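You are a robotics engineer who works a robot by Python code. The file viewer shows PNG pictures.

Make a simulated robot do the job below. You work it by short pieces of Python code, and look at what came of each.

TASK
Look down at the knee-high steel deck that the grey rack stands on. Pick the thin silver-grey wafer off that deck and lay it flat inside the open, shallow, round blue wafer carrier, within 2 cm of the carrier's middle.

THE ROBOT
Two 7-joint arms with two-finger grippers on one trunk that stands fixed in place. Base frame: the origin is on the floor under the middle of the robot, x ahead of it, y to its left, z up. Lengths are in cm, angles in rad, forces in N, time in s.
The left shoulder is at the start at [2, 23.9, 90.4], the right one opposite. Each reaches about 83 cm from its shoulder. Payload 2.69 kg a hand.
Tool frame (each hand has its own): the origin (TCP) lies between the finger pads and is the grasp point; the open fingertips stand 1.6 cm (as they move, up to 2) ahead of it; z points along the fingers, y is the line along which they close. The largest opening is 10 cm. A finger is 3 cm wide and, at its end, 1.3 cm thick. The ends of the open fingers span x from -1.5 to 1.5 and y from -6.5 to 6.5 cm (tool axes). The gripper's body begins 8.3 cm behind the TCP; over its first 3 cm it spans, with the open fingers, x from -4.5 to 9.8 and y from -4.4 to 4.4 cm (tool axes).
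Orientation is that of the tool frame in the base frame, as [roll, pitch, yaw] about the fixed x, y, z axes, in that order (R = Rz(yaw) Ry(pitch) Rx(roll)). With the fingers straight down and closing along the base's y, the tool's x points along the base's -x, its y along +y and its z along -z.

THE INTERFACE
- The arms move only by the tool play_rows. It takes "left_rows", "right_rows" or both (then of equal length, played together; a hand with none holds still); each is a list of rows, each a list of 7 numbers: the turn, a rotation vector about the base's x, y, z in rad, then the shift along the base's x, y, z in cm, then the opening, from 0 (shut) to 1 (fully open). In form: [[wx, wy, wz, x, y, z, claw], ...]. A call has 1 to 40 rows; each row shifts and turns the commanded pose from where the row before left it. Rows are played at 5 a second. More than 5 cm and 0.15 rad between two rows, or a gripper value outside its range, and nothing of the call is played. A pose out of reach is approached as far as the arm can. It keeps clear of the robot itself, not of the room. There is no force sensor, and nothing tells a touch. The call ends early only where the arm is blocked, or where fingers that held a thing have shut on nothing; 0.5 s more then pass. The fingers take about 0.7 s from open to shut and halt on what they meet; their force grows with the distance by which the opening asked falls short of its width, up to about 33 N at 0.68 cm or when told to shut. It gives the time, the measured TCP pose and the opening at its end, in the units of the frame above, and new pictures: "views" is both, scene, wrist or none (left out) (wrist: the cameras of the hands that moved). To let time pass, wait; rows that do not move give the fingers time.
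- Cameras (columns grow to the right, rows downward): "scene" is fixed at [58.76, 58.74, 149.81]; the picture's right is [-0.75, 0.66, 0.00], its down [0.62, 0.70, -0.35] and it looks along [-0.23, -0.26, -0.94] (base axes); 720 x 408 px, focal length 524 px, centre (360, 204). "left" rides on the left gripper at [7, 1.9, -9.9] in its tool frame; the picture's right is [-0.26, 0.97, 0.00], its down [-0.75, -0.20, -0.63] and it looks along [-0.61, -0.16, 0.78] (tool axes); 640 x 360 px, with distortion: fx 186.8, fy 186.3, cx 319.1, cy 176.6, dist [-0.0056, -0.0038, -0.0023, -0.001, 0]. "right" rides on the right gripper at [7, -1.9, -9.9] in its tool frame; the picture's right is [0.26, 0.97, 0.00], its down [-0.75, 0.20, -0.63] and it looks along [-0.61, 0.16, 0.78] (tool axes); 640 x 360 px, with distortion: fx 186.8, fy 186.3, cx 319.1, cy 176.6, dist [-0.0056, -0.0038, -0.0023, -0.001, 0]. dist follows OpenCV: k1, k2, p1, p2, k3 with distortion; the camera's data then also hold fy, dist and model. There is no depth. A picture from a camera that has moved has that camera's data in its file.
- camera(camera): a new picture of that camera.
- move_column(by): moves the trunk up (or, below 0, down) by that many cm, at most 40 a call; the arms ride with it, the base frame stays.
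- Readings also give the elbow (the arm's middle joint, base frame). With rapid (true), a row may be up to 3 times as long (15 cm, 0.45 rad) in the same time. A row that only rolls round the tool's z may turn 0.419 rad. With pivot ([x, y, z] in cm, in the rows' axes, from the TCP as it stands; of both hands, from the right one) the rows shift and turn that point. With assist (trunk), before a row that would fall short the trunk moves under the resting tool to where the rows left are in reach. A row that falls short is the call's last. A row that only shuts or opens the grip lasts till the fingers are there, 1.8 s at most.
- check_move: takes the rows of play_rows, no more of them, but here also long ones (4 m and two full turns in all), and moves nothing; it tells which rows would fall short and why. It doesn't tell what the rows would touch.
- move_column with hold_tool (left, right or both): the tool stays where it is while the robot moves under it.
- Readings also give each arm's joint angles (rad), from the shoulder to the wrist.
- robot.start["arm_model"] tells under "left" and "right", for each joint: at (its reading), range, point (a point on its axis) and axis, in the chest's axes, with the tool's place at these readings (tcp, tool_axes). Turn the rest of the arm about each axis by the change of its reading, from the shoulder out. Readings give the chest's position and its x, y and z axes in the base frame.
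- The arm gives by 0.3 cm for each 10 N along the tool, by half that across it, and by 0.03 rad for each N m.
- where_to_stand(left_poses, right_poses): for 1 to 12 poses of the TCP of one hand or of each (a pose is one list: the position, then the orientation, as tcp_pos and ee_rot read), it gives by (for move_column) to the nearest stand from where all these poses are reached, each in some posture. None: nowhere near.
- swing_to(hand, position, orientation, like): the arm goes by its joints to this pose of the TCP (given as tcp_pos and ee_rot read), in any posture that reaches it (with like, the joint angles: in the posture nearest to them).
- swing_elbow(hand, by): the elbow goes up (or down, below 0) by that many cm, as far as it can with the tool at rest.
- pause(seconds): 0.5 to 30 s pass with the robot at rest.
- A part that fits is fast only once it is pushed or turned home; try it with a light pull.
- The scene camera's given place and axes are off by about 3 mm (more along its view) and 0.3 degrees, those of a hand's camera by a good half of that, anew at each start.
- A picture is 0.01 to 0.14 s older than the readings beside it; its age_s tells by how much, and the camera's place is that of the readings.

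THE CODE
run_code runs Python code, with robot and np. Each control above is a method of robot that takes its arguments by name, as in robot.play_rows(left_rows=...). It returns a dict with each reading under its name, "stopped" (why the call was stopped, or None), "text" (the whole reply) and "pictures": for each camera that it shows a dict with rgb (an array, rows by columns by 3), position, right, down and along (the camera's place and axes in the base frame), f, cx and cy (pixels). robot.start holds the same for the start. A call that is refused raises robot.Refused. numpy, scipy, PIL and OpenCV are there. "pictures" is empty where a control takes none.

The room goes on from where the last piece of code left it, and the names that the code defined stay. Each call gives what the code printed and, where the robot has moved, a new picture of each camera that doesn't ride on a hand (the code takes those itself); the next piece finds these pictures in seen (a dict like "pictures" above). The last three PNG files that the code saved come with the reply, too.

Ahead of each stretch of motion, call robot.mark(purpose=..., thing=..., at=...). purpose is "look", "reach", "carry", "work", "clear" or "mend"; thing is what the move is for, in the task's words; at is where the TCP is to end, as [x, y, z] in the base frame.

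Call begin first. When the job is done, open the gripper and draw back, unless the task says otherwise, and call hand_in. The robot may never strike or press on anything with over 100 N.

Request:
begin()

```text
The code runs in /workdir/runs/start0.
t: 0.0
left_tcp_pos: [25.96, 34.29, 76.88]
left_ee_rot: [-3.14, -0.002, 3.141]
left_gripper_width: 10.01
left_joint angles: [3.0, -0.007, -0.464, 2.485, 0.159, -0.524, -0.595]
left_elbow: [9.45, 25.13, 121.88]
right_tcp_pos: [43.1, 0.0, 79.99]
right_ee_rot: [3.141, 0.002, -3.141]
right_gripper_width: 9.99
right_joint angles: [2.04, 0.213, 1.319, 1.607, 2.012, 1.421, -1.836]
right_elbow: [31.35, -28.01, 104.34]
trunk travel left (down, up): [-13.1, 55.9]
chest position: [1.46, -0.06, 90.31]
chest axes: [[0.9999, -0.0001, -0.0172], [0.0001, 1.0, 0.0], [0.0172, 0.0, 0.9999]]
at 0 s; pictures: scene
```

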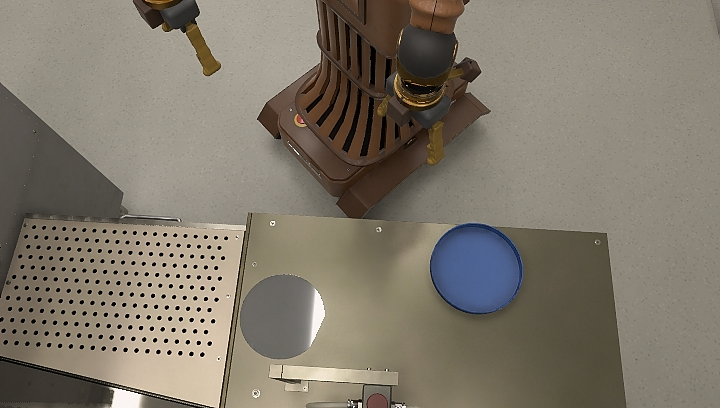

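```python
import numpy as np, cv2, json
from PIL import Image
print(robot.start.keys())
print(robot.start['arm_model'])
P={}
for c in ['scene','left','right']:
    r=robot.camera(camera=c)
    p=r['pictures'][c]; P[c]=p
    print(c,{k:v for k,v in p.items() if k!='rgb'})
    im=Image.fromarray(p['rgb']); im.resize((im.width*2,im.height*2),Image.LANCZOS).save(c+'.png')
```

```text
dict_keys(['stopped', 'text', 't', 'left_tcp_pos', 'left_ee_rot', 'left_gripper_width', 'left_joint angles', 'left_elbow', 'right_tcp_pos', 'right_ee_rot', 'right_gripper_width', 'right_joint angles', 'right_elbow', 'trunk travel left (down, up)', 'chest position', 'chest axes', 'pictures', 'arm_model'])
{'left': {'at': [2.9997, -0.0075, -0.46373, 2.48587, 0.15865, -0.5236, -0.59568], 'range': [[-1.15192, 2.96706], [-0.40143, 2.56563], [-2.56563, 2.56563], [0.03491, 2.51327], [-2.86234, 2.86234], [-2.00713, 2.00713], [-3.00197, 3.00197]], 'point': [[0.44, 16.98, 0.05], [0.44, 23.88, 0.05], [1.65, 23.8, 9.64], [7.08, 24.96, 31.72], [13.6, 28.65, 25.14], [22.56, 34.29, 7.89], [22.74, 34.28, 2.4]], 'axis': [[0.0, -1.0, 0.0], [-0.9922, 0.0, 0.1243], [-0.1243, 0.0076, -0.9922], [-0.443, 0.8943, 0.0624], [-0.4427, -0.2788, 0.8522], [0.5606, -0.8278, 0.0205], [-0.0335, 0.002, 0.9994]], 'slides': [False, False, False, False, False, False, False], 'tcp': [23.25, 34.25, -12.6], 'tool_axes': [[-0.9994, 0.0001, -0.0335], [0.0002, 1.0, -0.002], [0.0335, -0.002, -0.9994]]}, 'right': {'at': [2.04012, 0.21223, 1.32034, 1.60832, 2.01184, 1.42122, -1.83574], 'range': [[-1.15192, 2.96706], [-0.40143, 2.56563], [-2.56563, 2.56563], [0.03491, 2.51327], [-2.86234, 2.86234], [-2.00713, 2.00713], [-3.00197, 3.00197]], 'point': [[0.44, -16.98, 0.05], [0.44, -23.88, 0.05], [8.8, -25.92, 4.47], [29.18, -27.87, 14.42], [34.28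, -19.3, 14.41], [39.61, 0.01, 11.57], [39.8, 0.01, 6.07]], 'axis': [[0.0, -1.0, 0.0], [0.4675, 0.0, -0.884], [0.8641, -0.2106, 0.457], [-0.4068, 0.2423, 0.8808], [0.2637, 0.9543, -0.1407], [-0.9646, 0.2617, -0.0328], [0.0338, -0.0006, -0.9994]], 'slides': [False, False, False, False, False, False, False], 'tcp': [40.31, 0.0, -8.92], 'tool_axes': [[-0.9994, -0.0002, -0.0338], [-0.0001, 1.0, -0.0006], [0.0338, -0.0006, -0.9994]]}}
scene {'position': array([ 58.76,  58.74, 149.81]), 'right': array([-0.7475,  0.6643,  0.    ]), 'down': array([ 0.6214,  0.6992, -0.3534]), 'along': array([-0.2348, -0.2642, -0.9355]), 'f': 523.7, 'cx': 360.0, 'cy': 204.0, 'age_s': 0.089}
left {'position': array([18.82, 36.06, 86.92]), 'right': array([ 0.2584,  0.966 , -0.0019]), 'down': array([ 0.7513, -0.1997,  0.629 ]), 'along': array([ 0.6073, -0.164 , -0.7774]), 'f': 186.8, 'cx': 319.1, 'cy': 176.6, 'fy': 186.3, 'dist': array([-0.0056, -0.0038, -0.0023, -0.001 ,  0.    ]), 'model': 'radial', 'age_s': 0.089}
right {'position': array([36.22, -1.85, 89.82]), 'right': array([-2.567e-01,  9.664e-01, -3.000e-04]), 'down': array([0.7517, 0.1999, 0.6286]), 'along': array([ 0.6076,  0.1611, -0.7778]), 'f': 186.8, 'cx': 319.1, 'cy': 176.6, 'fy': 186.3, 'dist': array([-0.0056, -0.0038, -0.0023, -0.001 ,  0.    ]), 'model': 'radial', 'age_s': 0.085}
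at 0 s; pictures: scene.png, left.png, right.png
```

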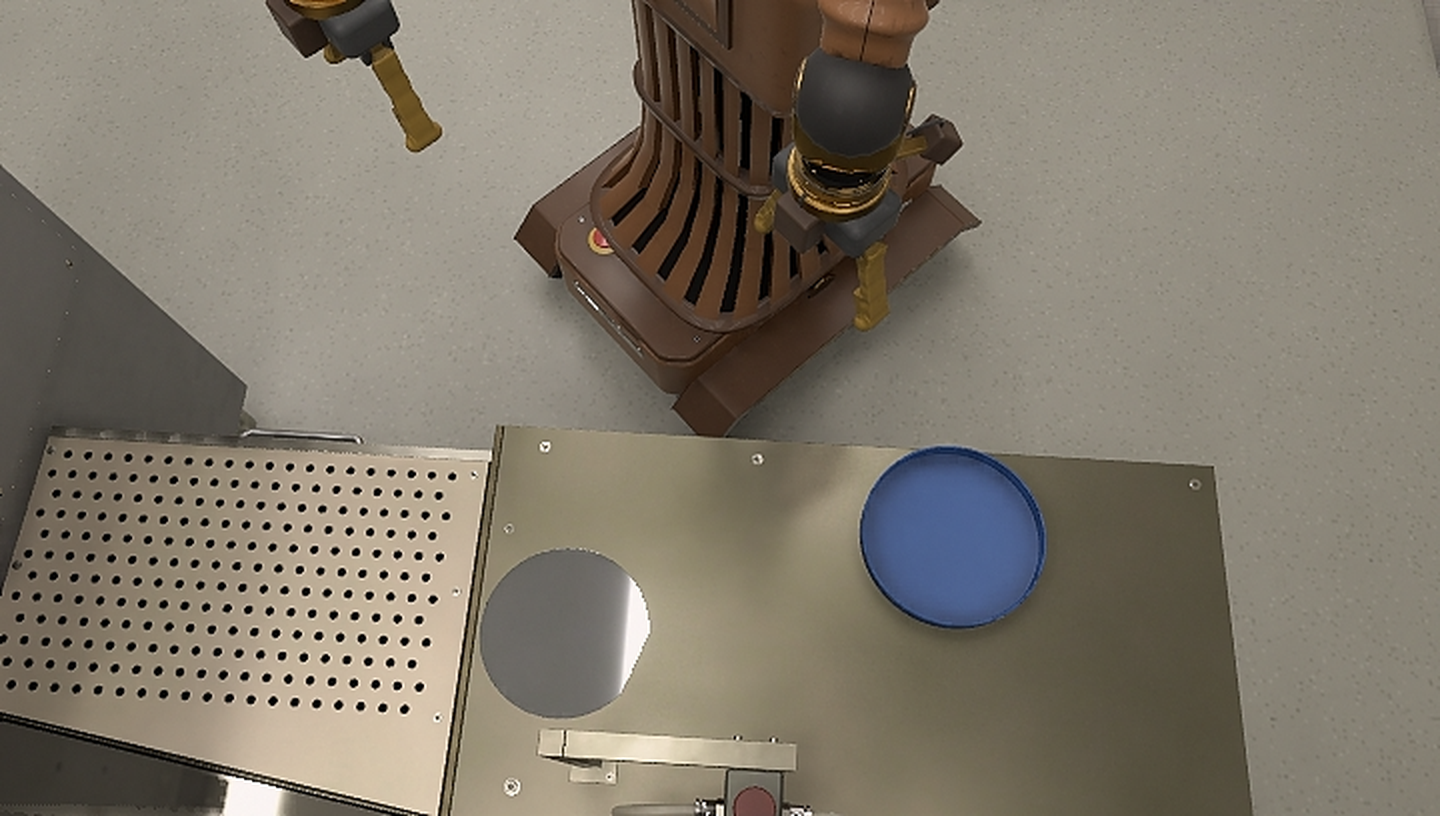

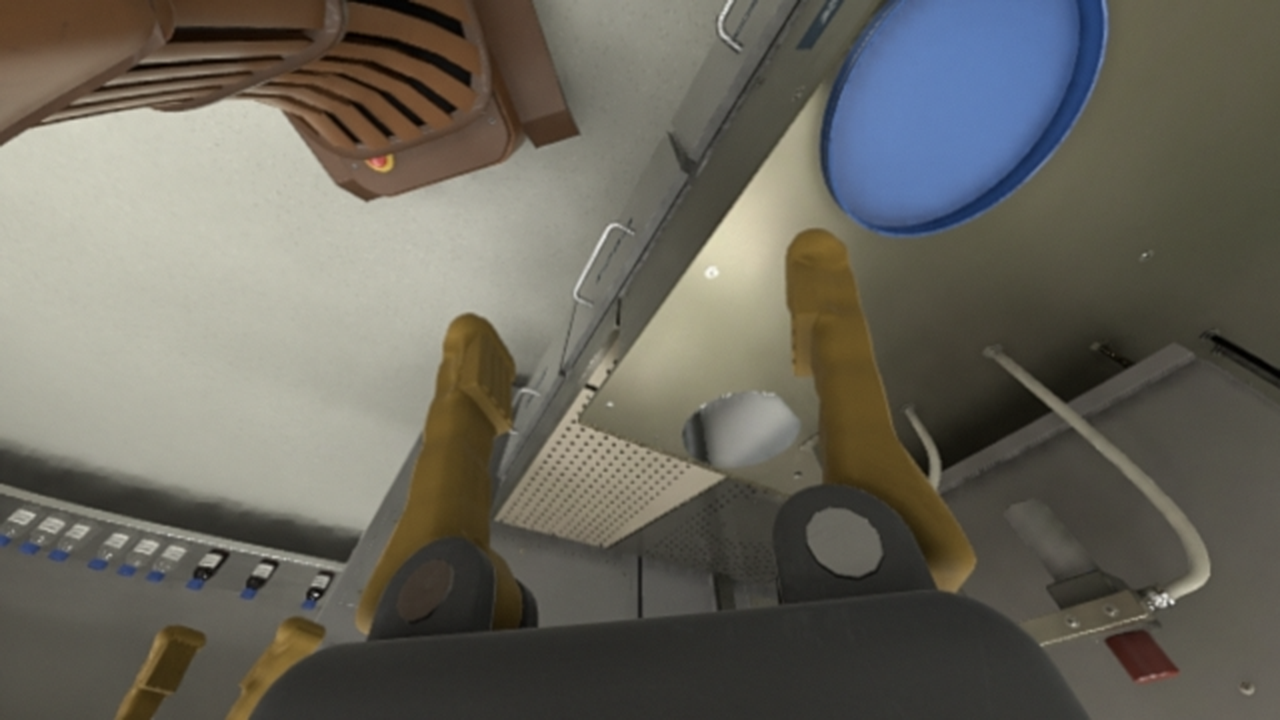

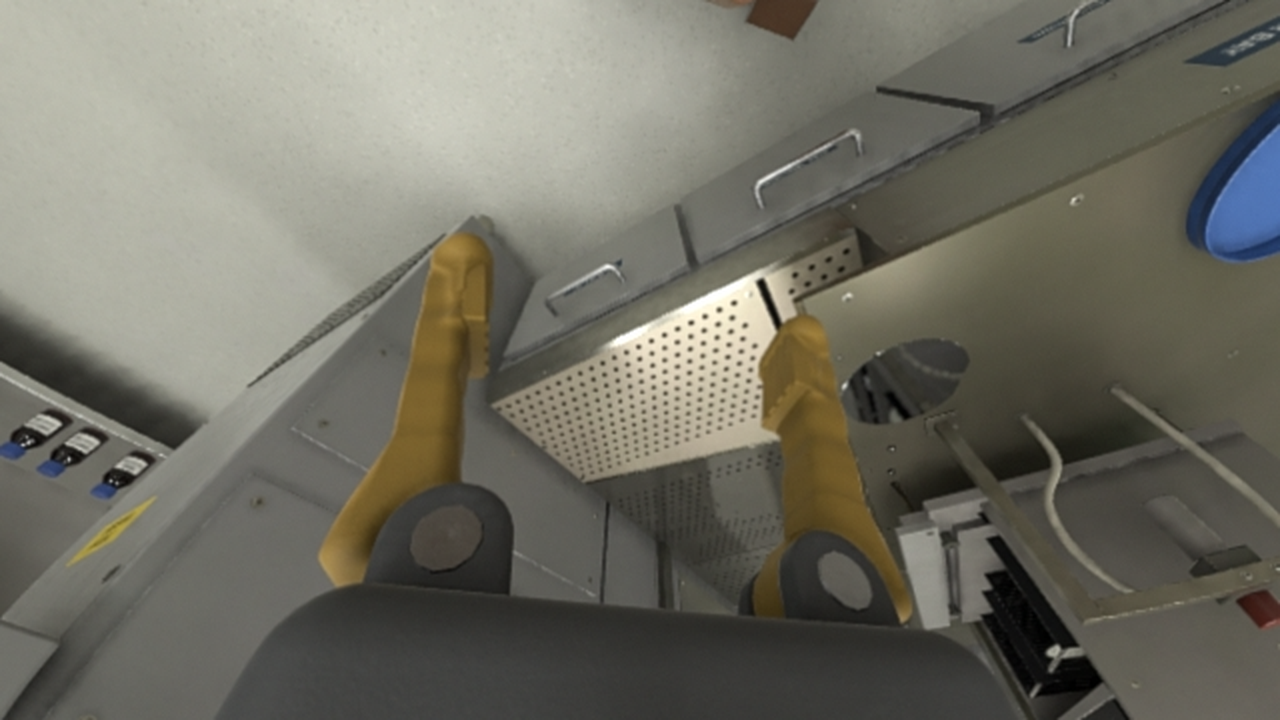

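```python
def ray(p,u,v):
    if 'dist' in p:
        K=np.array([[p['f'],0,p['cx']],[0,p['fy'],p['cy']],[0,0,1]])
        x,y=cv2.undistortPoints(np.array([[[u,v]]],float),K,np.array(p['dist']))[0,0]
    else:
        x=(u-p['cx'])/p['f']; y=(v-p['cy'])/p['f']
    d=x*p['right']+y*p['down']+p['along']
    return np.array(p['position']),d/np.linalg.norm(d)
def onz(p,u,v,z):
    o,d=ray(p,u,v); return o+d*(z-o[2])/d[2]
def proj(p,X):
    X=np.atleast_2d(np.array(X,float))-p['position']
    c=np.stack([X@p['right'],X@p['down'],X@p['along']],1)
    K=np.array([[p['f'],0,p['cx']],[0,p.get('fy',p['f']),p['cy']],[0,0,1]])
    return cv2.projectPoints(c,np.zeros(3),np.zeros(3),K,np.array(p.get('dist',np.zeros(5))))[0][:,0]
def tri(*obs):
    A=np.zeros((3,3));b=np.zeros(3);rs=[]
    for p,u,v in obs:
        o,d=ray(p,u,v); M=np.eye(3)-np.outer(d,d);A+=M;b+=M@o;rs.append((o,M))
    X=np.linalg.solve(A,b)
    return X.round(2),[round(float(np.linalg.norm(M@(X-o))),2) for o,M in rs]
def crop(p,box,s,name):
    im=Image.fromarray(p['rgb'] if isinstance(p,dict) else p).crop(box); im.resize((im.width*s,im.height*s),Image.BICUBIC).save(name)
S,L,R=P['scene'],P['left'],P['right']
print('screw mid',tri((S,378.5,229.5),(L,355.5,136),(R,538.3,100)))
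print('screw corner',tri((S,272.3,223),(L,305,202),(R,423.3,148.5)))
print('deck corner',tri((S,249,212.5),(L,290,211),(R,397,150)))
print('perf corner',tri((S,25,218),(L,249,260),(R,246,202)))
crop(S,(200,190,420,408),5,'a.png');crop(L,(240,120,440,290),6,'b.png');crop(R,(360,90,560,260),6,'c.png')
```

```text
screw mid (array([35.82, 38.4 , 55.8 ]), [0.16, 0.17, 0.13])
screw corner (array([49.97, 24.17, 55.85]), [0.2, 0.09, 0.16])
deck corner (array([52.02, 19.4 , 55.61]), [0.12, 0.19, 0.27])
perf corner (array([ 86.9 , -13.76,  47.09]), [0.31, 0.25, 0.39])
at 0 s; pictures: a.png, b.png, c.png
```

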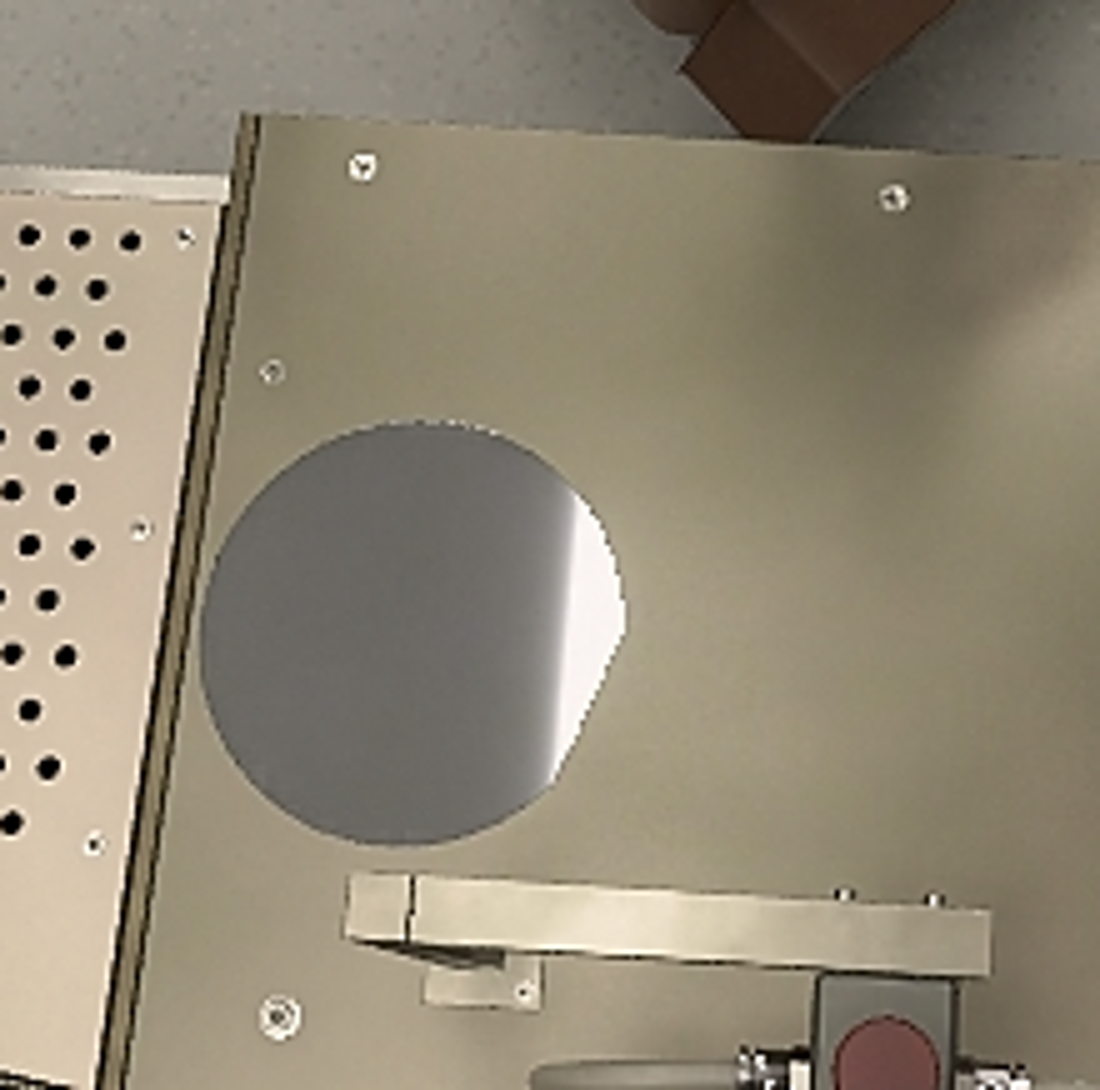

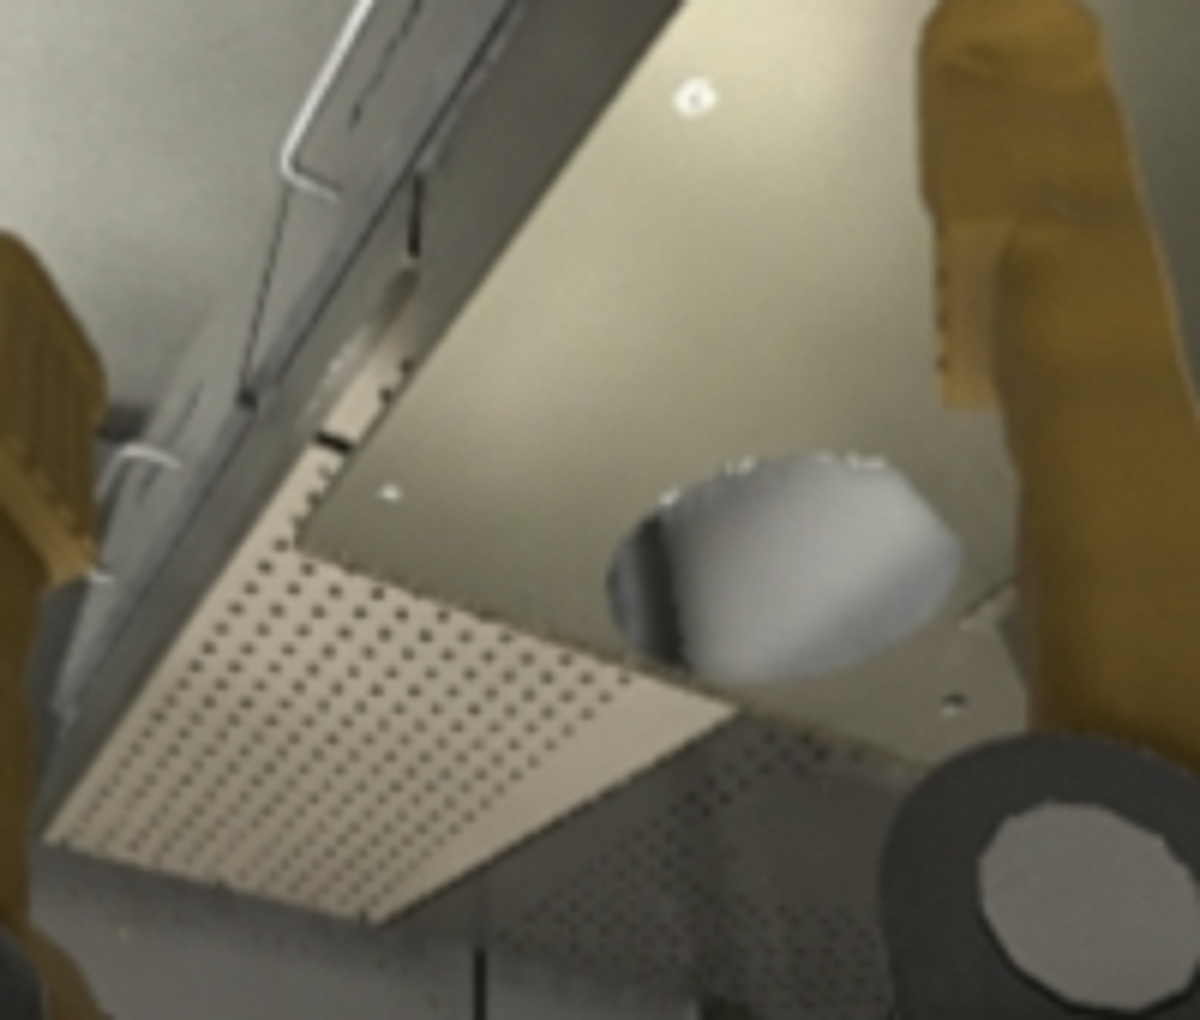

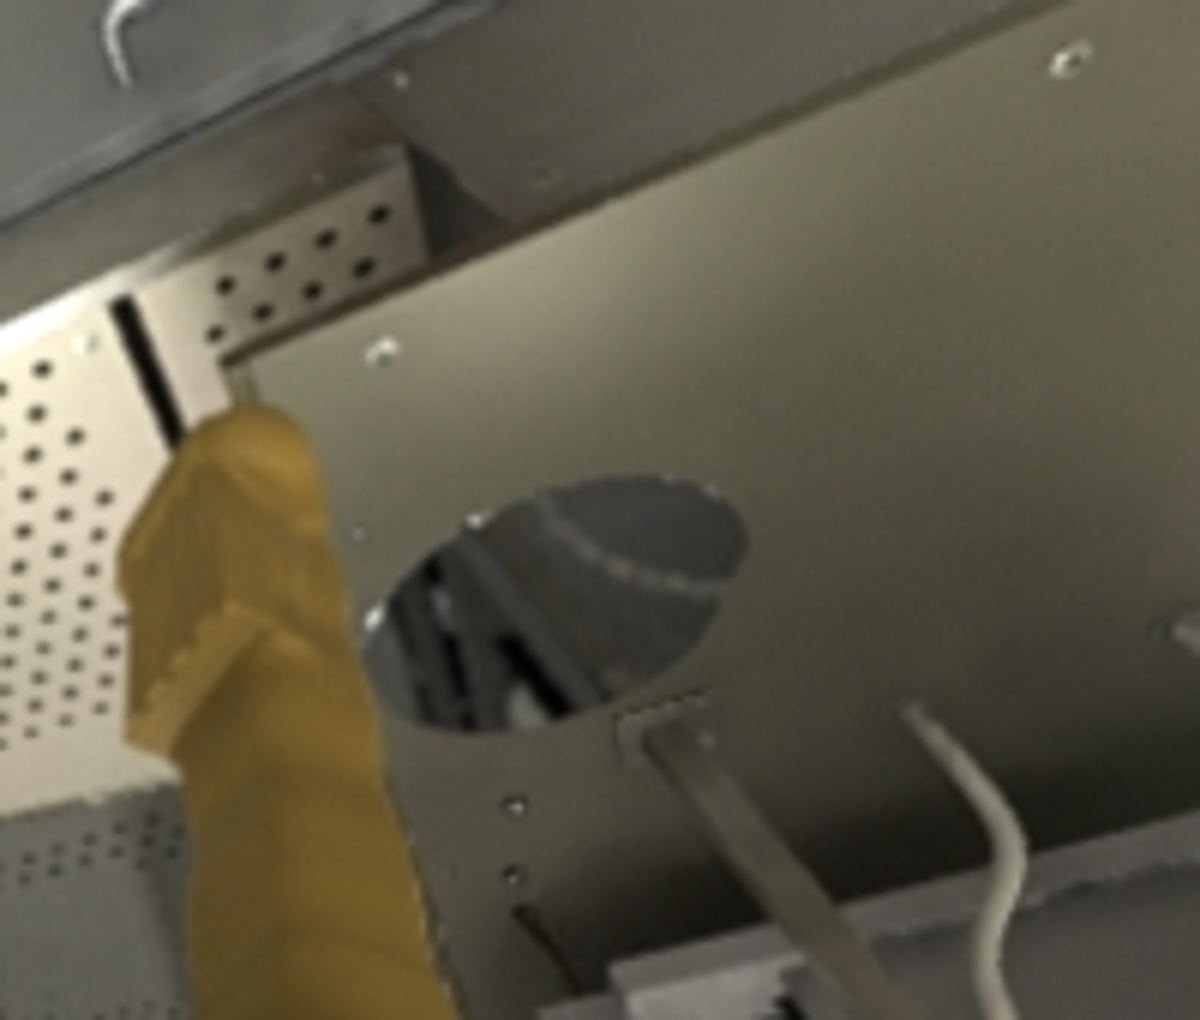

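```python
ZD=55.7
c0=onz(S,248.5,212.5,ZD); c1=onz(S,607,232.5,ZD); c2=onz(S,220,405,ZD)
print(c0,c1,c2)
U=(c1-c0)/np.linalg.norm(c1-c0); V=np.array([U[1],-U[0],0]); print(U,V,np.degrees(np.arctan2(V[1],V[0])), (c2-c0)@U,(c2-c0)@V)
O=c0.copy();O[2]=0
def W(u,v,z): return O+u*U+v*V+np.array([0,0,z])
def D(X): X=np.array(X)-O; return np.array([X@U,X@V,X[2]]).round(2)
def ortho(p,z,ur=(-15,70),vr=(-15,45),s=14,name=None):
    us=np.arange(ur[0],ur[1],1/s);vs=np.arange(vr[0],vr[1],1/s)
    uu,vv=np.meshgrid(us,vs)
    X=O+uu.reshape(-1,1)*U+vv.reshape(-1,1)*V+np.array([0,0,z])
    q=proj(p,X).reshape(*uu.shape,2).astype(np.float32)
    im=cv2.remap(p['rgb'],q[...,0],q[...,1],cv2.INTER_CUBIC)
    im[(((X-p['position'])@p['along'])<1).reshape(uu.shape)]=0
    im=im.copy()
    for u in range(int(np.ceil(ur[0]/5)*5),int(ur[1]),5):
        x=int((u-ur[0])*s); cv2.putText(im,str(u),(x,12),0,.4,(255,0,0))
        for v in range(int(np.ceil(vr[0]/5)*5),int(vr[1]),5):
            y=int((v-vr[0])*s); cv2.circle(im,(x,y),1,(255,0,0),-1); cv2.putText(im,str(v),(0,y),0,.4,(255,0,0))
    if name: Image.fromarray(im).save(name)
    return im
ortho(S,ZD,name='a.png');ortho(L,ZD,name='b.png');ortho(R,ZD,name='c.png')
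print('post top',D(tri((S,276,371),(R,542,308))[0]),tri((S,276,371),(R,542,308)))
print('red',D(tri((S,378,403),(R,632,308),(L,574,335))[0]),tri((S,378,403),(R,632,308),(L,574,335)))
```

```text
[52.20440487 19.31705318 55.7       ] [ 4.1966645  67.33193738 55.7       ] [76.64177868 43.50262366 55.7       ]
[-0.70705417  0.70715939  0.        ] [0.70715939 0.70705417 0.        ] 44.99573735026145 -0.17549394592919054 34.38162677754161
post top [12.14 29.47 79.18] (array([64.46, 48.74, 79.18]), [0.1, 0.1])
red [25.34 32.64 81.77] (array([57.37, 60.31, 81.77]), [0.16, 0.39, 0.35])
at 0 s; pictures: a.png, b.png, c.png
```

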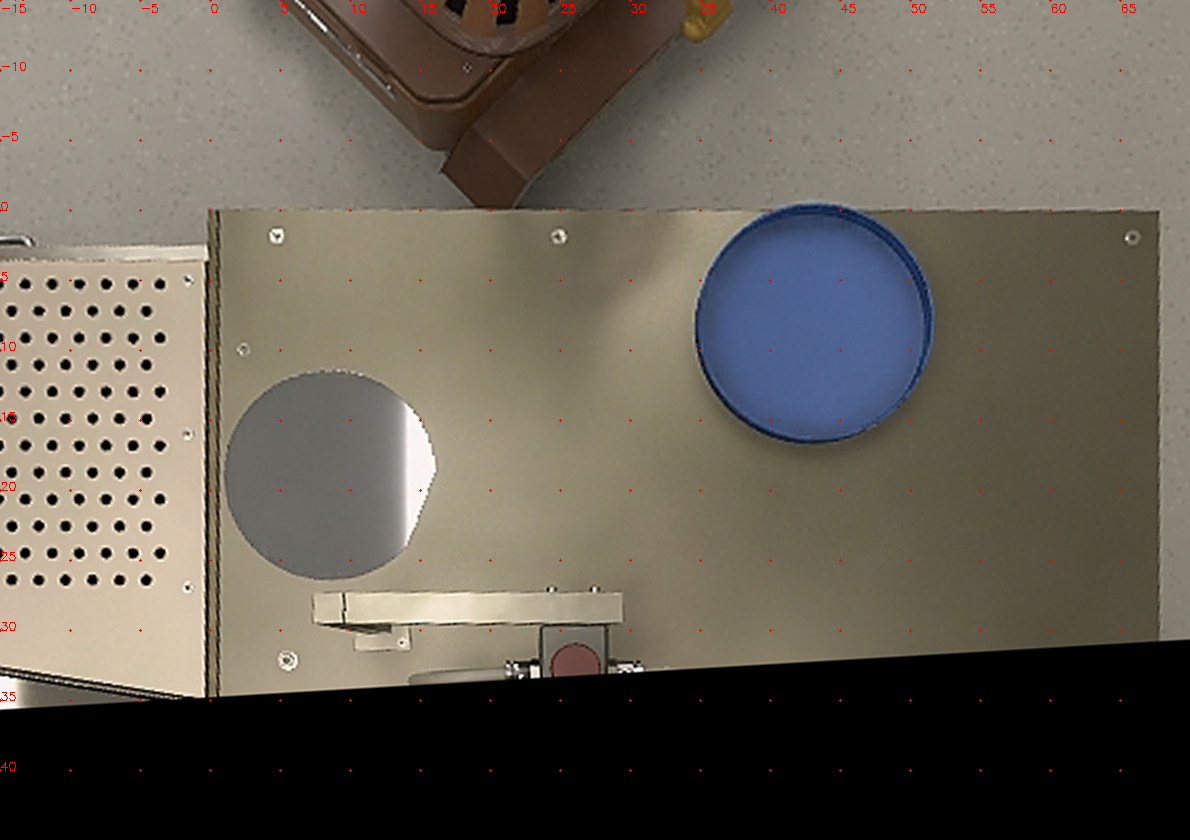

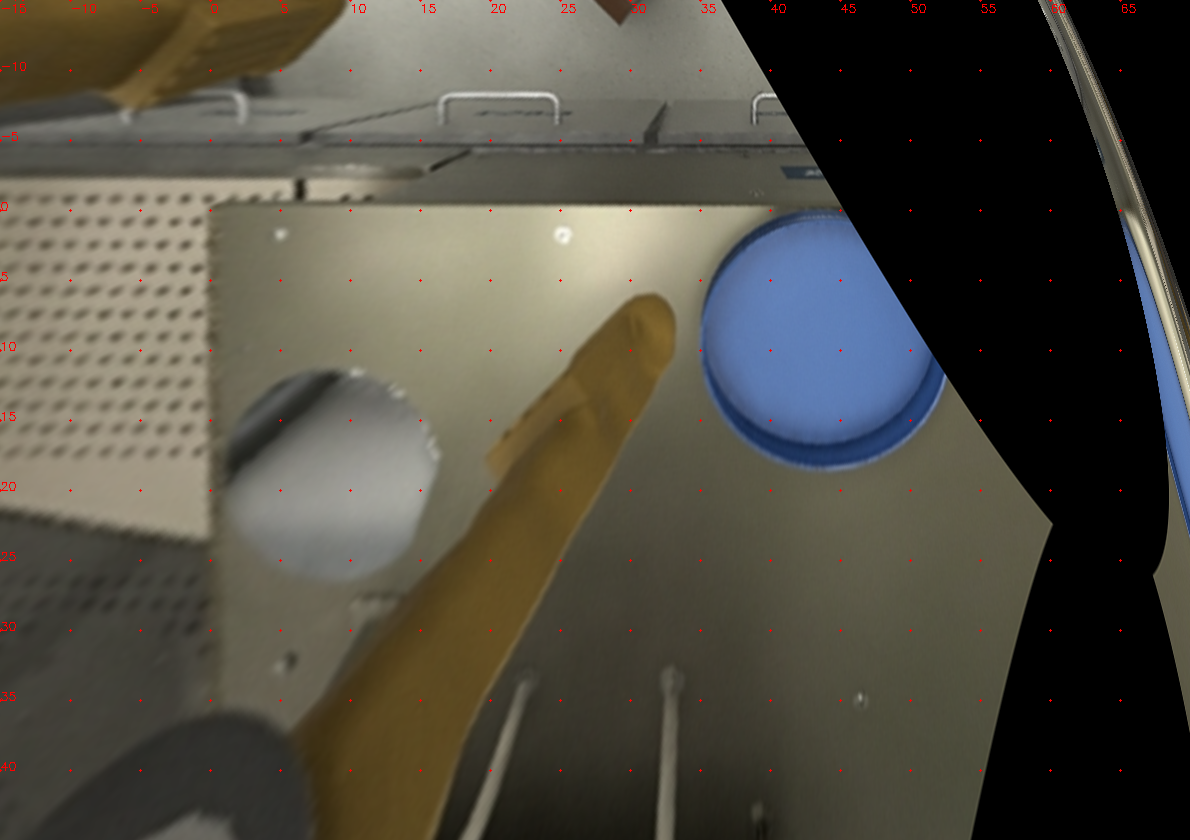

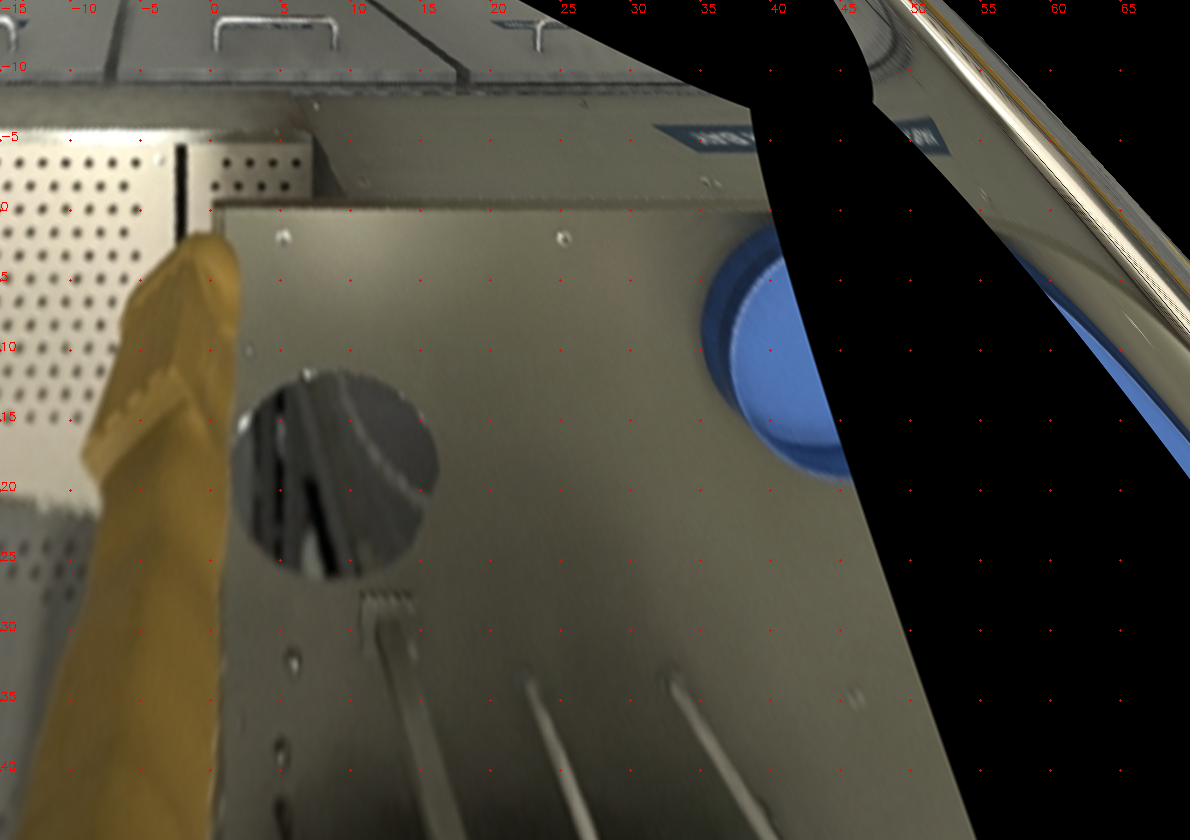

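```python
def avg(c,n=6):
    ps=[robot.camera(camera=c)['pictures'][c] for _ in range(n)]
    p=dict(ps[-1]); p['rgb']=np.mean([q['rgb'].astype(float) for q in ps],0).round().astype(np.uint8); return p
S0,L0,R0=avg('scene'),avg('left'),avg('right')
def cr(p,box,s):
    im=Image.fromarray(p['rgb']).crop(box); return im.resize((im.width*s,im.height*s),Image.BICUBIC)
def row(ims,name):
    w=sum(i.width for i in ims);h=max(i.height for i in ims);o=Image.new('RGB',(w,h));x=0
    for i in ims:o.paste(i,(x,0));x+=i.width
    o.save(name)
row([cr(S0,(130,0,230,90),7),cr(S0,(370,50,490,175),7)],'a.png')
row([cr(L0,(190,145,280,280),6),cr(L0,(380,105,460,240),6),cr(L0,(50,295,170,360),5)],'b.png')
row([cr(S0,(420,215,535,325),6),cr(L0,(400,0,565,125),5)],'c.png')
```

```text
at 0 s; pictures: a.png, b.png, c.png
```

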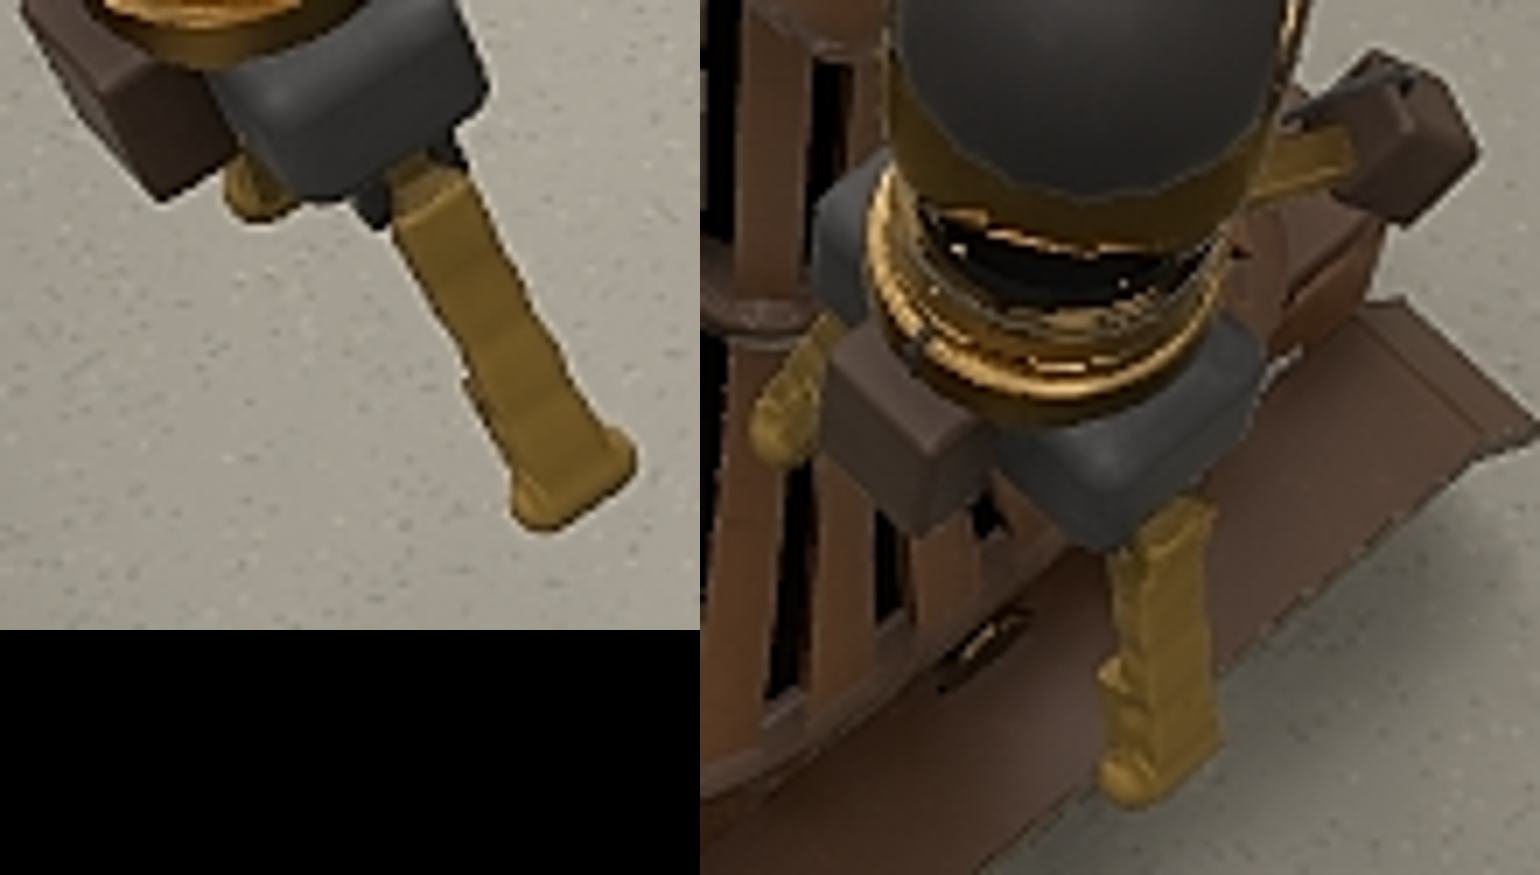

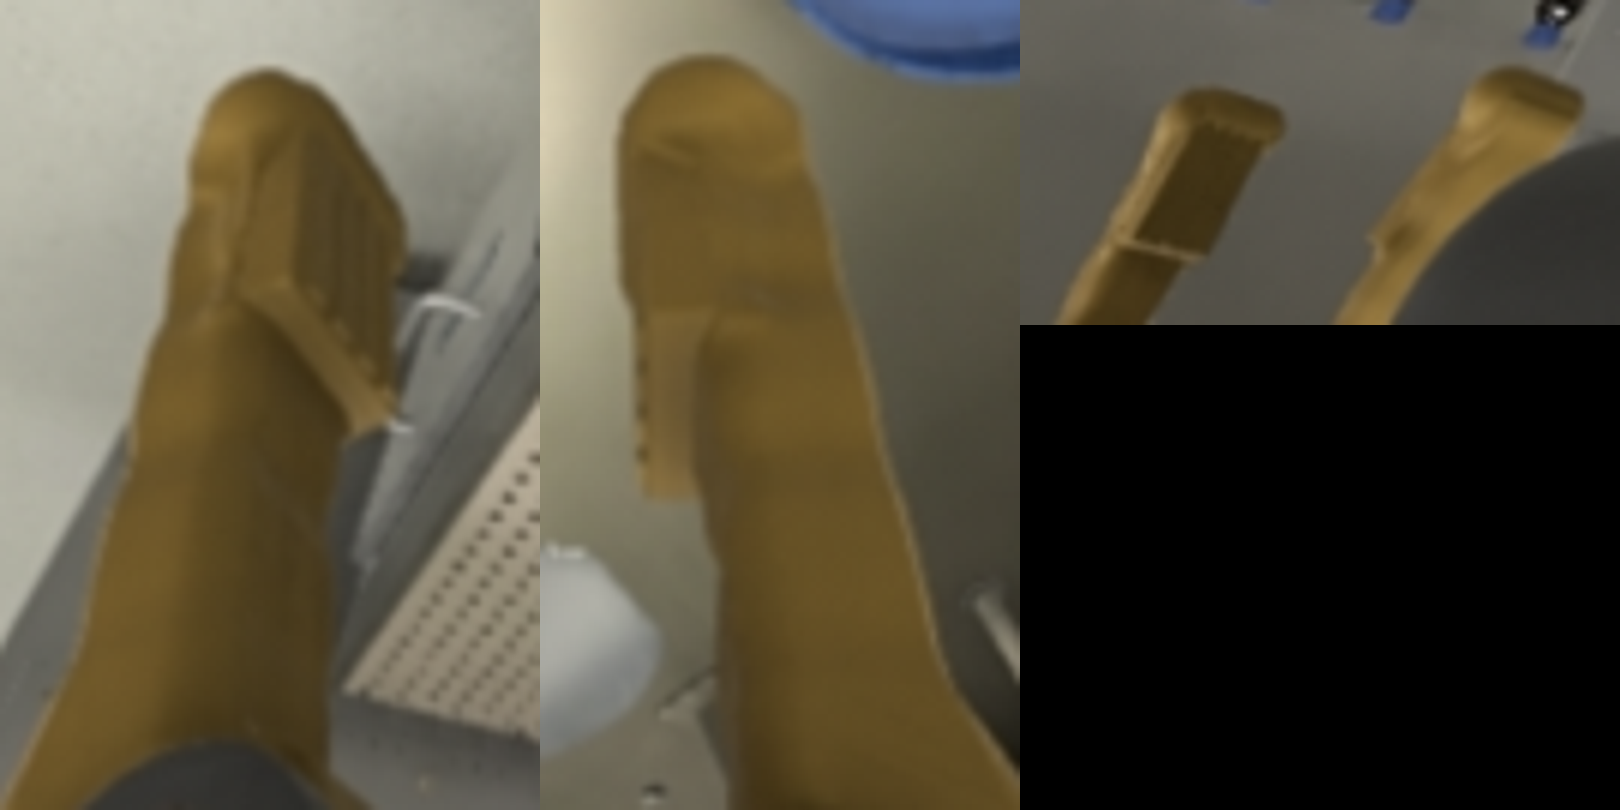

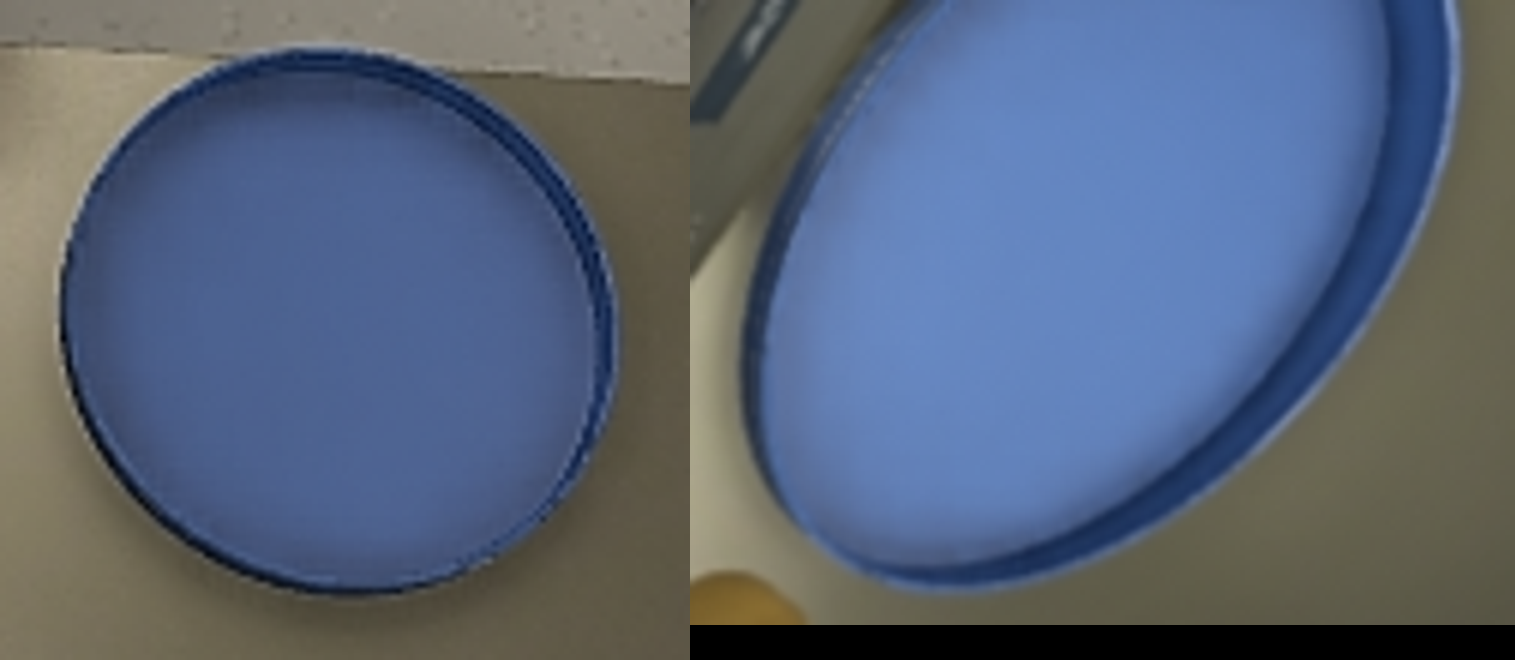

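```python
from scipy.optimize import least_squares
from scipy.spatial.transform import Rotation as Rot, Slerp
def fitc(obs,x0):
    def f(x):
        return [np.linalg.norm(D(onz(p,u,v,x[2]))[:2]*0+np.array([(onz(p,u,v,x[2])-O)@U,(onz(p,u,v,x[2])-O)@V])-x[:2])-x[3] for p,u,v in obs]
    r=least_squares(f,x0); return r.x.round(2),np.round(r.fun,2)
s=lambda x,y:(S0,420+x/6-.5,215+y/6-.5); l=lambda x,y:(L0,400+(x-690)/5-.5,y/5-.5)
print('rim',fitc([s(325,46),s(618,340),s(58,300),s(350,596),s(540,140),s(150,515),s(525,537),l(1456,50),l(1390,280),l(1200,495),l(960,588),l(1300,400),l(880,95),(R0,602.5,112),(R0,620,130)],[43,9,57.5,8.3]))
print('floor',fitc([s(325,72),s(593,340),s(520,155),l(1388,50),l(1340,237),l(1200,437),l(960,563)],[43,9,56,8.1]))
AM=robot.start['arm_model']
def RR(e): return Rot.from_euler('xyz',e).as_matrix()
def fk(h,q,chest=None,ax=None):
    m=AM[h]; chest=np.array(robot.start['chest position'] if chest is None else chest); A=np.array(robot.start['chest axes'] if ax is None else ax).T
    Rm=np.eye(3);t=np.zeros(3);pts=[]
    for i in range(7):
        p=np.array(m['point'][i]);a=np.array(m['axis'][i]);a=a/np.linalg.norm(a)
        pts.append(chest+A@(Rm@p+t))
        Ri=Rot.from_rotvec(a*(q[i]-m['at'][i])).as_matrix()
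        t=t+Rm@(p-Ri@p);Rm=Rm@Ri
    return chest+A@(Rm@np.array(m['tcp'])+t),A@Rm@np.array(m['tool_axes']).T,pts
for h in ['left','right']:
    p,Rm,pts=fk(h,robot.start[h+'_joint angles']);print(p,robot.start[h+'_tcp_pos'],Rm.round(3),np.round(pts,1))
```

```text
rim (array([43.06,  8.46, 57.45,  8.34]), array([ 0.1 , -0.27,  0.37,  0.14, -0.03,  0.43, -0.15,  0.39,  0.14,
       -0.13, -0.41, -0.12, -0.1 , -0.23, -0.12]))
floor (array([43.17,  8.15, 56.68,  7.57]), array([-0.03, -0.12, -0.05,  0.35, -0.14, -0.12,  0.1 ]))
[24.52528932 34.19799622 77.3289565 ] [25.96, 34.29, 76.88] [[-1.    -0.001  0.017]
 [-0.001  1.    -0.002]
 [-0.017 -0.002 -1.   ]] [[  1.9  16.9  90.4]
 [  1.9  23.8  90.4]
 [  3.3  23.7  99.9]
 [  9.1  24.9 121.9]
 [ 15.5  28.6 115.2]
 [ 24.2  34.2  97.8]
 [ 24.3  34.2  92.3]]
[41.67740484 -0.11804206 80.67979076] [43.1, 0.0, 79.99] [[-1.     0.002  0.016]
 [ 0.002  1.    -0.001]
 [-0.016 -0.001 -1.   ]] [[ 1.900e+00 -1.700e+01  9.040e+01]
 [ 1.900e+00 -2.390e+01  9.040e+01]
 [ 1.030e+01 -2.600e+01  9.460e+01]
 [ 3.090e+01 -2.800e+01  1.042e+02]
 [ 3.600e+01 -1.940e+01  1.041e+02]
 [ 4.130e+01 -1.000e-01  1.012e+02]
 [ 4.140e+01 -1.000e-01  9.570e+01]]
at 0 s; pictures: none, as the robot has not moved
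```

```python
def ori(psi,pitch,roll=0,up=1):
    # heading psi (deg, base), pitch down (deg); tool y up
    ps,pt=np.radians([psi,pitch]); h=np.array([np.cos(ps),np.sin(ps),0]);k=np.array([0,0,1.])
    z=h*np.cos(pt)-k*np.sin(pt); y=(h*np.sin(pt)+k*np.cos(pt))*up; x=np.cross(y,z)
    return np.stack([x,y,z],1)@Rot.from_rotvec([0,0,np.radians(roll)]).as_matrix()
def eul(Rm): return Rot.from_matrix(Rm).as_euler('xyz')
CH=np.array(robot.start['chest position'])+[1.43,.1,-.5]
def ik(h,p,Rm,q0,dz=0):
    lo,hi=np.array(AM[h]['range']).T
    def f(q):
        a,b,_=fk(h,q,CH+[0,0,dz]); return np.r_[a-p,30*Rot.from_matrix(b@Rm.T).as_rotvec(),0.3*(q-q0)]
    r=least_squares(f,np.clip(q0,lo+.01,hi-.01),bounds=(lo,hi)); return r.x,np.linalg.norm(r.fun[:6])
def longrows(p0,R0_,wps):
    rows=[]
    for p,Rm,c in wps:
        rows.append([*Rot.from_matrix(Rm@R0_.T).as_rotvec(),*(p-p0),c]);p0,R0_=p,Rm
    return [[float(x) for x in r] for r in rows]
st=robot.start
for h,psi,up in [('left',20,1),('left',5,1),('left',30,1),('right',45,-1),('right',55,-1)]:
    wps=[(W(9.5,17,62),ori(psi,70,0,up),0),(W(9.5,17,57.6),ori(psi,70,0,up),0),(W(15,2,57.6),ori(psi,70,0,up),0),(W(18,-7,62),ori(psi,30,0,up),0.3),(W(18,-7,55.8),ori(psi,0,0,up),0.3),(W(18,-4,55.8),ori(psi,0,0,up),0.3),(W(43,1.5,60),ori(60,12,0,up),0.3),(W(43,1.5,59),ori(60,55,0,up),0.3)]
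    r=robot.check_move(**{h+'_rows':longrows(np.array(st[h+'_tcp_pos']),RR(st[h+'_ee_rot']),wps)})
    print(h,psi,r['text'])
```

```text
left 20 left hand would fall short: row 4 (row 4: joint 4 at its end (1 is at the shoulder); short by 1.9 cm and 0.122 rad; another posture of the arm reaches the last pose; with assist the robot looks for a place from which the rows are in reach)
left 5 left hand would fall short: row 4, 5, 6, 7 (row 4: joint 4 at its end (1 is at the shoulder); short by 2.6 cm and 0.157 rad; another posture of the arm reaches the last pose; with assist the robot looks for a place from which the rows are in reach)
left 30 every row is in reach
right 45 right hand would fall short: row 1, 2, 3, 4, 5, 6, 7, 8 (row 1: joint 7 at its end (1 is at the shoulder); short by 24.9 cm and 1.326 rad; no clear posture reaches the last pose from here; with assist the robot looks for a place from which the rows are in reach)
right 55 right hand would fall short: row 1, 2, 3, 4, 6, 7, 8 (row 1: joint 7 at its end (1 is at the shoulder); short by 25.2 cm and 1.449 rad; no clear posture reaches the last pose from here; with assist the robot looks for a place from which the rows are in reach)
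at 0 s; pictures: scene
```

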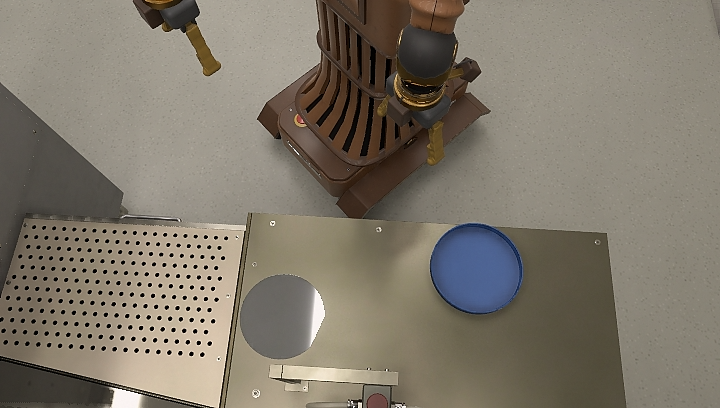

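```python
from scipy.interpolate import PchipInterpolator
cmd={'p':np.array(st['left_tcp_pos'],float),'R':RR(st['left_ee_rot']),'c':1.0}
def path(wps,vmax=3.5,wmax=0.12,start=None,n=None):
    s0=start or cmd
    ps=[s0['p']]+[np.array(w[0],float) for w in wps];Rs=[s0['R']]+[w[1] for w in wps];cs=[s0['c']]+[w[2] for w in wps]
    ts=[0]
    for i in range(len(wps)):
        ts.append(ts[-1]+max(np.linalg.norm(ps[i+1]-ps[i])/vmax,Rot.from_matrix(Rs[i+1]@Rs[i].T).magnitude()/wmax,0.5,wps[i][3] if len(wps[i])>3 else 0))
    T=ts[-1]; n=n or int(np.ceil(T))+2
    w=np.minimum(1,np.minimum(np.arange(1,n+1),np.arange(n,0,-1))/3); t=np.clip(np.cumsum(w)/w.sum()*T,0,T)
    return list(zip(PchipInterpolator(ts,np.array(ps))(t),Slerp(ts,Rot.from_matrix(Rs))(t).as_matrix(),np.interp(t,ts,cs)))
def go(pl,views='both'):
    global last
    r=robot.play_rows(left_rows=longrows(cmd['p'],cmd['R'],pl),views=views); last=r
    cmd.update(p=pl[-1][0],R=pl[-1][1],c=float(pl[-1][2]))
    print('stopped',r['stopped'],'t',r['t'],'cmd',D(cmd['p']),'meas',D(r['left_tcp_pos']),'roterr',Rot.from_matrix(RR(r['left_ee_rot'])@cmd['R'].T).as_rotvec().round(3),'w',r['left_gripper_width'],'q',r['left_joint angles'],'elbow',r['left_elbow'])
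    return r
psi=30
wps=[(W(9.5,17,61),ori(psi,70),0),(W(9.5,17,57.6),ori(psi,70),0),(W(15,2,57.6),ori(psi,70),0),(W(16,-7,62),ori(psi,30),0.3),(W(18,-7,55.8),ori(psi,0),0.3),(W(17,-4,55.8),ori(psi,0),0.3),(W(43,1.5,60),ori(60,12),0.3),(W(43,1.5,59),ori(60,55),0.3)]
q=np.array(st['left_joint angles'])
for i,(p,Rm,c) in enumerate(path(wps)):
    q,e=ik('left',p,Rm,q); pts=fk('left',q,CH)[2]
    if i%3==0: print(D(p),q.round(2),round(e,2),'elb',pts[3].round(0),'wr',pts[5].round(0))
pl=path([(W(9.4,17,61.5),ori(psi,70),0)]);print(len(pl),robot.check_move(left_rows=longrows(cmd['p'],cmd['R'],pl))['text'])
```

```text
[27.94 -6.44 76.86] [ 2.95 -0.01 -0.44  2.42  0.15 -0.55 -0.59] 0.0 elb [ 12.  25. 121.] wr [28. 34. 97.]
[19.56  4.22 75.07] [ 2.65  0.04 -0.31  2.    0.09 -0.58 -0.67] 0.0 elb [ 21.  26. 117.] wr [40. 34. 95.]
[13.02 12.52 70.38] [ 2.37  0.09 -0.23  1.64 -0.01 -0.54 -0.82] 0.0 elb [ 28.  28. 111.] wr [49. 34. 90.]
[ 9.8  16.62 63.9 ] [ 2.15  0.14 -0.17  1.47 -0.13 -0.39 -1.  ] 0.0 elb [ 32.  29. 105.] wr [52. 35. 83.]
[ 9.89 16.03 57.6 ] [ 2.01  0.14 -0.15  1.47 -0.18 -0.21 -1.06] 0.0 elb [ 33.  29. 101.] wr [50. 34. 77.]
[14.33  4.33 57.6 ] [ 2.16 -0.03 -0.19  2.01 -0.1   0.15 -0.99] 0.0 elb [ 32.  23. 105.] wr [39. 29. 77.]
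[15.5  -2.47 59.  ] [ 2.15 -0.37 -0.15  2.35  0.19  0.65 -0.92] 0.0 elb [ 30.  13. 104.] wr [29. 23. 76.]
[15.81 -6.64 61.85] [ 2.06 -0.4   0.12  2.49  0.71  1.24 -1.13] 0.0 elb [ 31.  11. 101.] wr [22. 17. 73.]
[17.02 -7.44 58.59] [ 1.63 -0.4   0.08  2.29  0.94  1.78 -1.07] 0.0 elb [33. 11. 89.] wr [18. 16. 64.]
[17.05 -3.95 55.8 ] [ 1.41 -0.37 -0.08  2.02  0.98  1.91 -1.07] 0.0 elb [33. 12. 82.] wr [20. 18. 56.]
[27.36 -0.64 57.23] [ 1.43 -0.19 -0.14  2.18  0.96  1.85 -0.89] 0.0 elb [34. 18. 83.] wr [17. 25. 59.]
[40.17  1.21 59.48] [ 1.41  0.04 -0.31  2.34  0.82  1.8  -0.67] 0.0 elb [35. 26. 82.] wr [13. 32. 63.]
[43.    1.5  59.99] [ 1.55  0.09 -0.39  2.45  0.61  1.6  -0.67] 0.0 elb [35. 28. 87.] wr [13. 34. 67.]
[43.    1.5  59.68] [ 1.77  0.11 -0.59  2.51  0.12  1.26 -0.67] 0.41 elb [35. 29. 94.] wr [15. 38. 73.]
[43.   1.5 59. ] [ 1.93  0.17 -0.7   2.48 -0.22  0.99 -0.64] 0.0 elb [34. 31. 99.] wr [17. 41. 76.]
13 every row is in reach
at 0 s; pictures: scene
```

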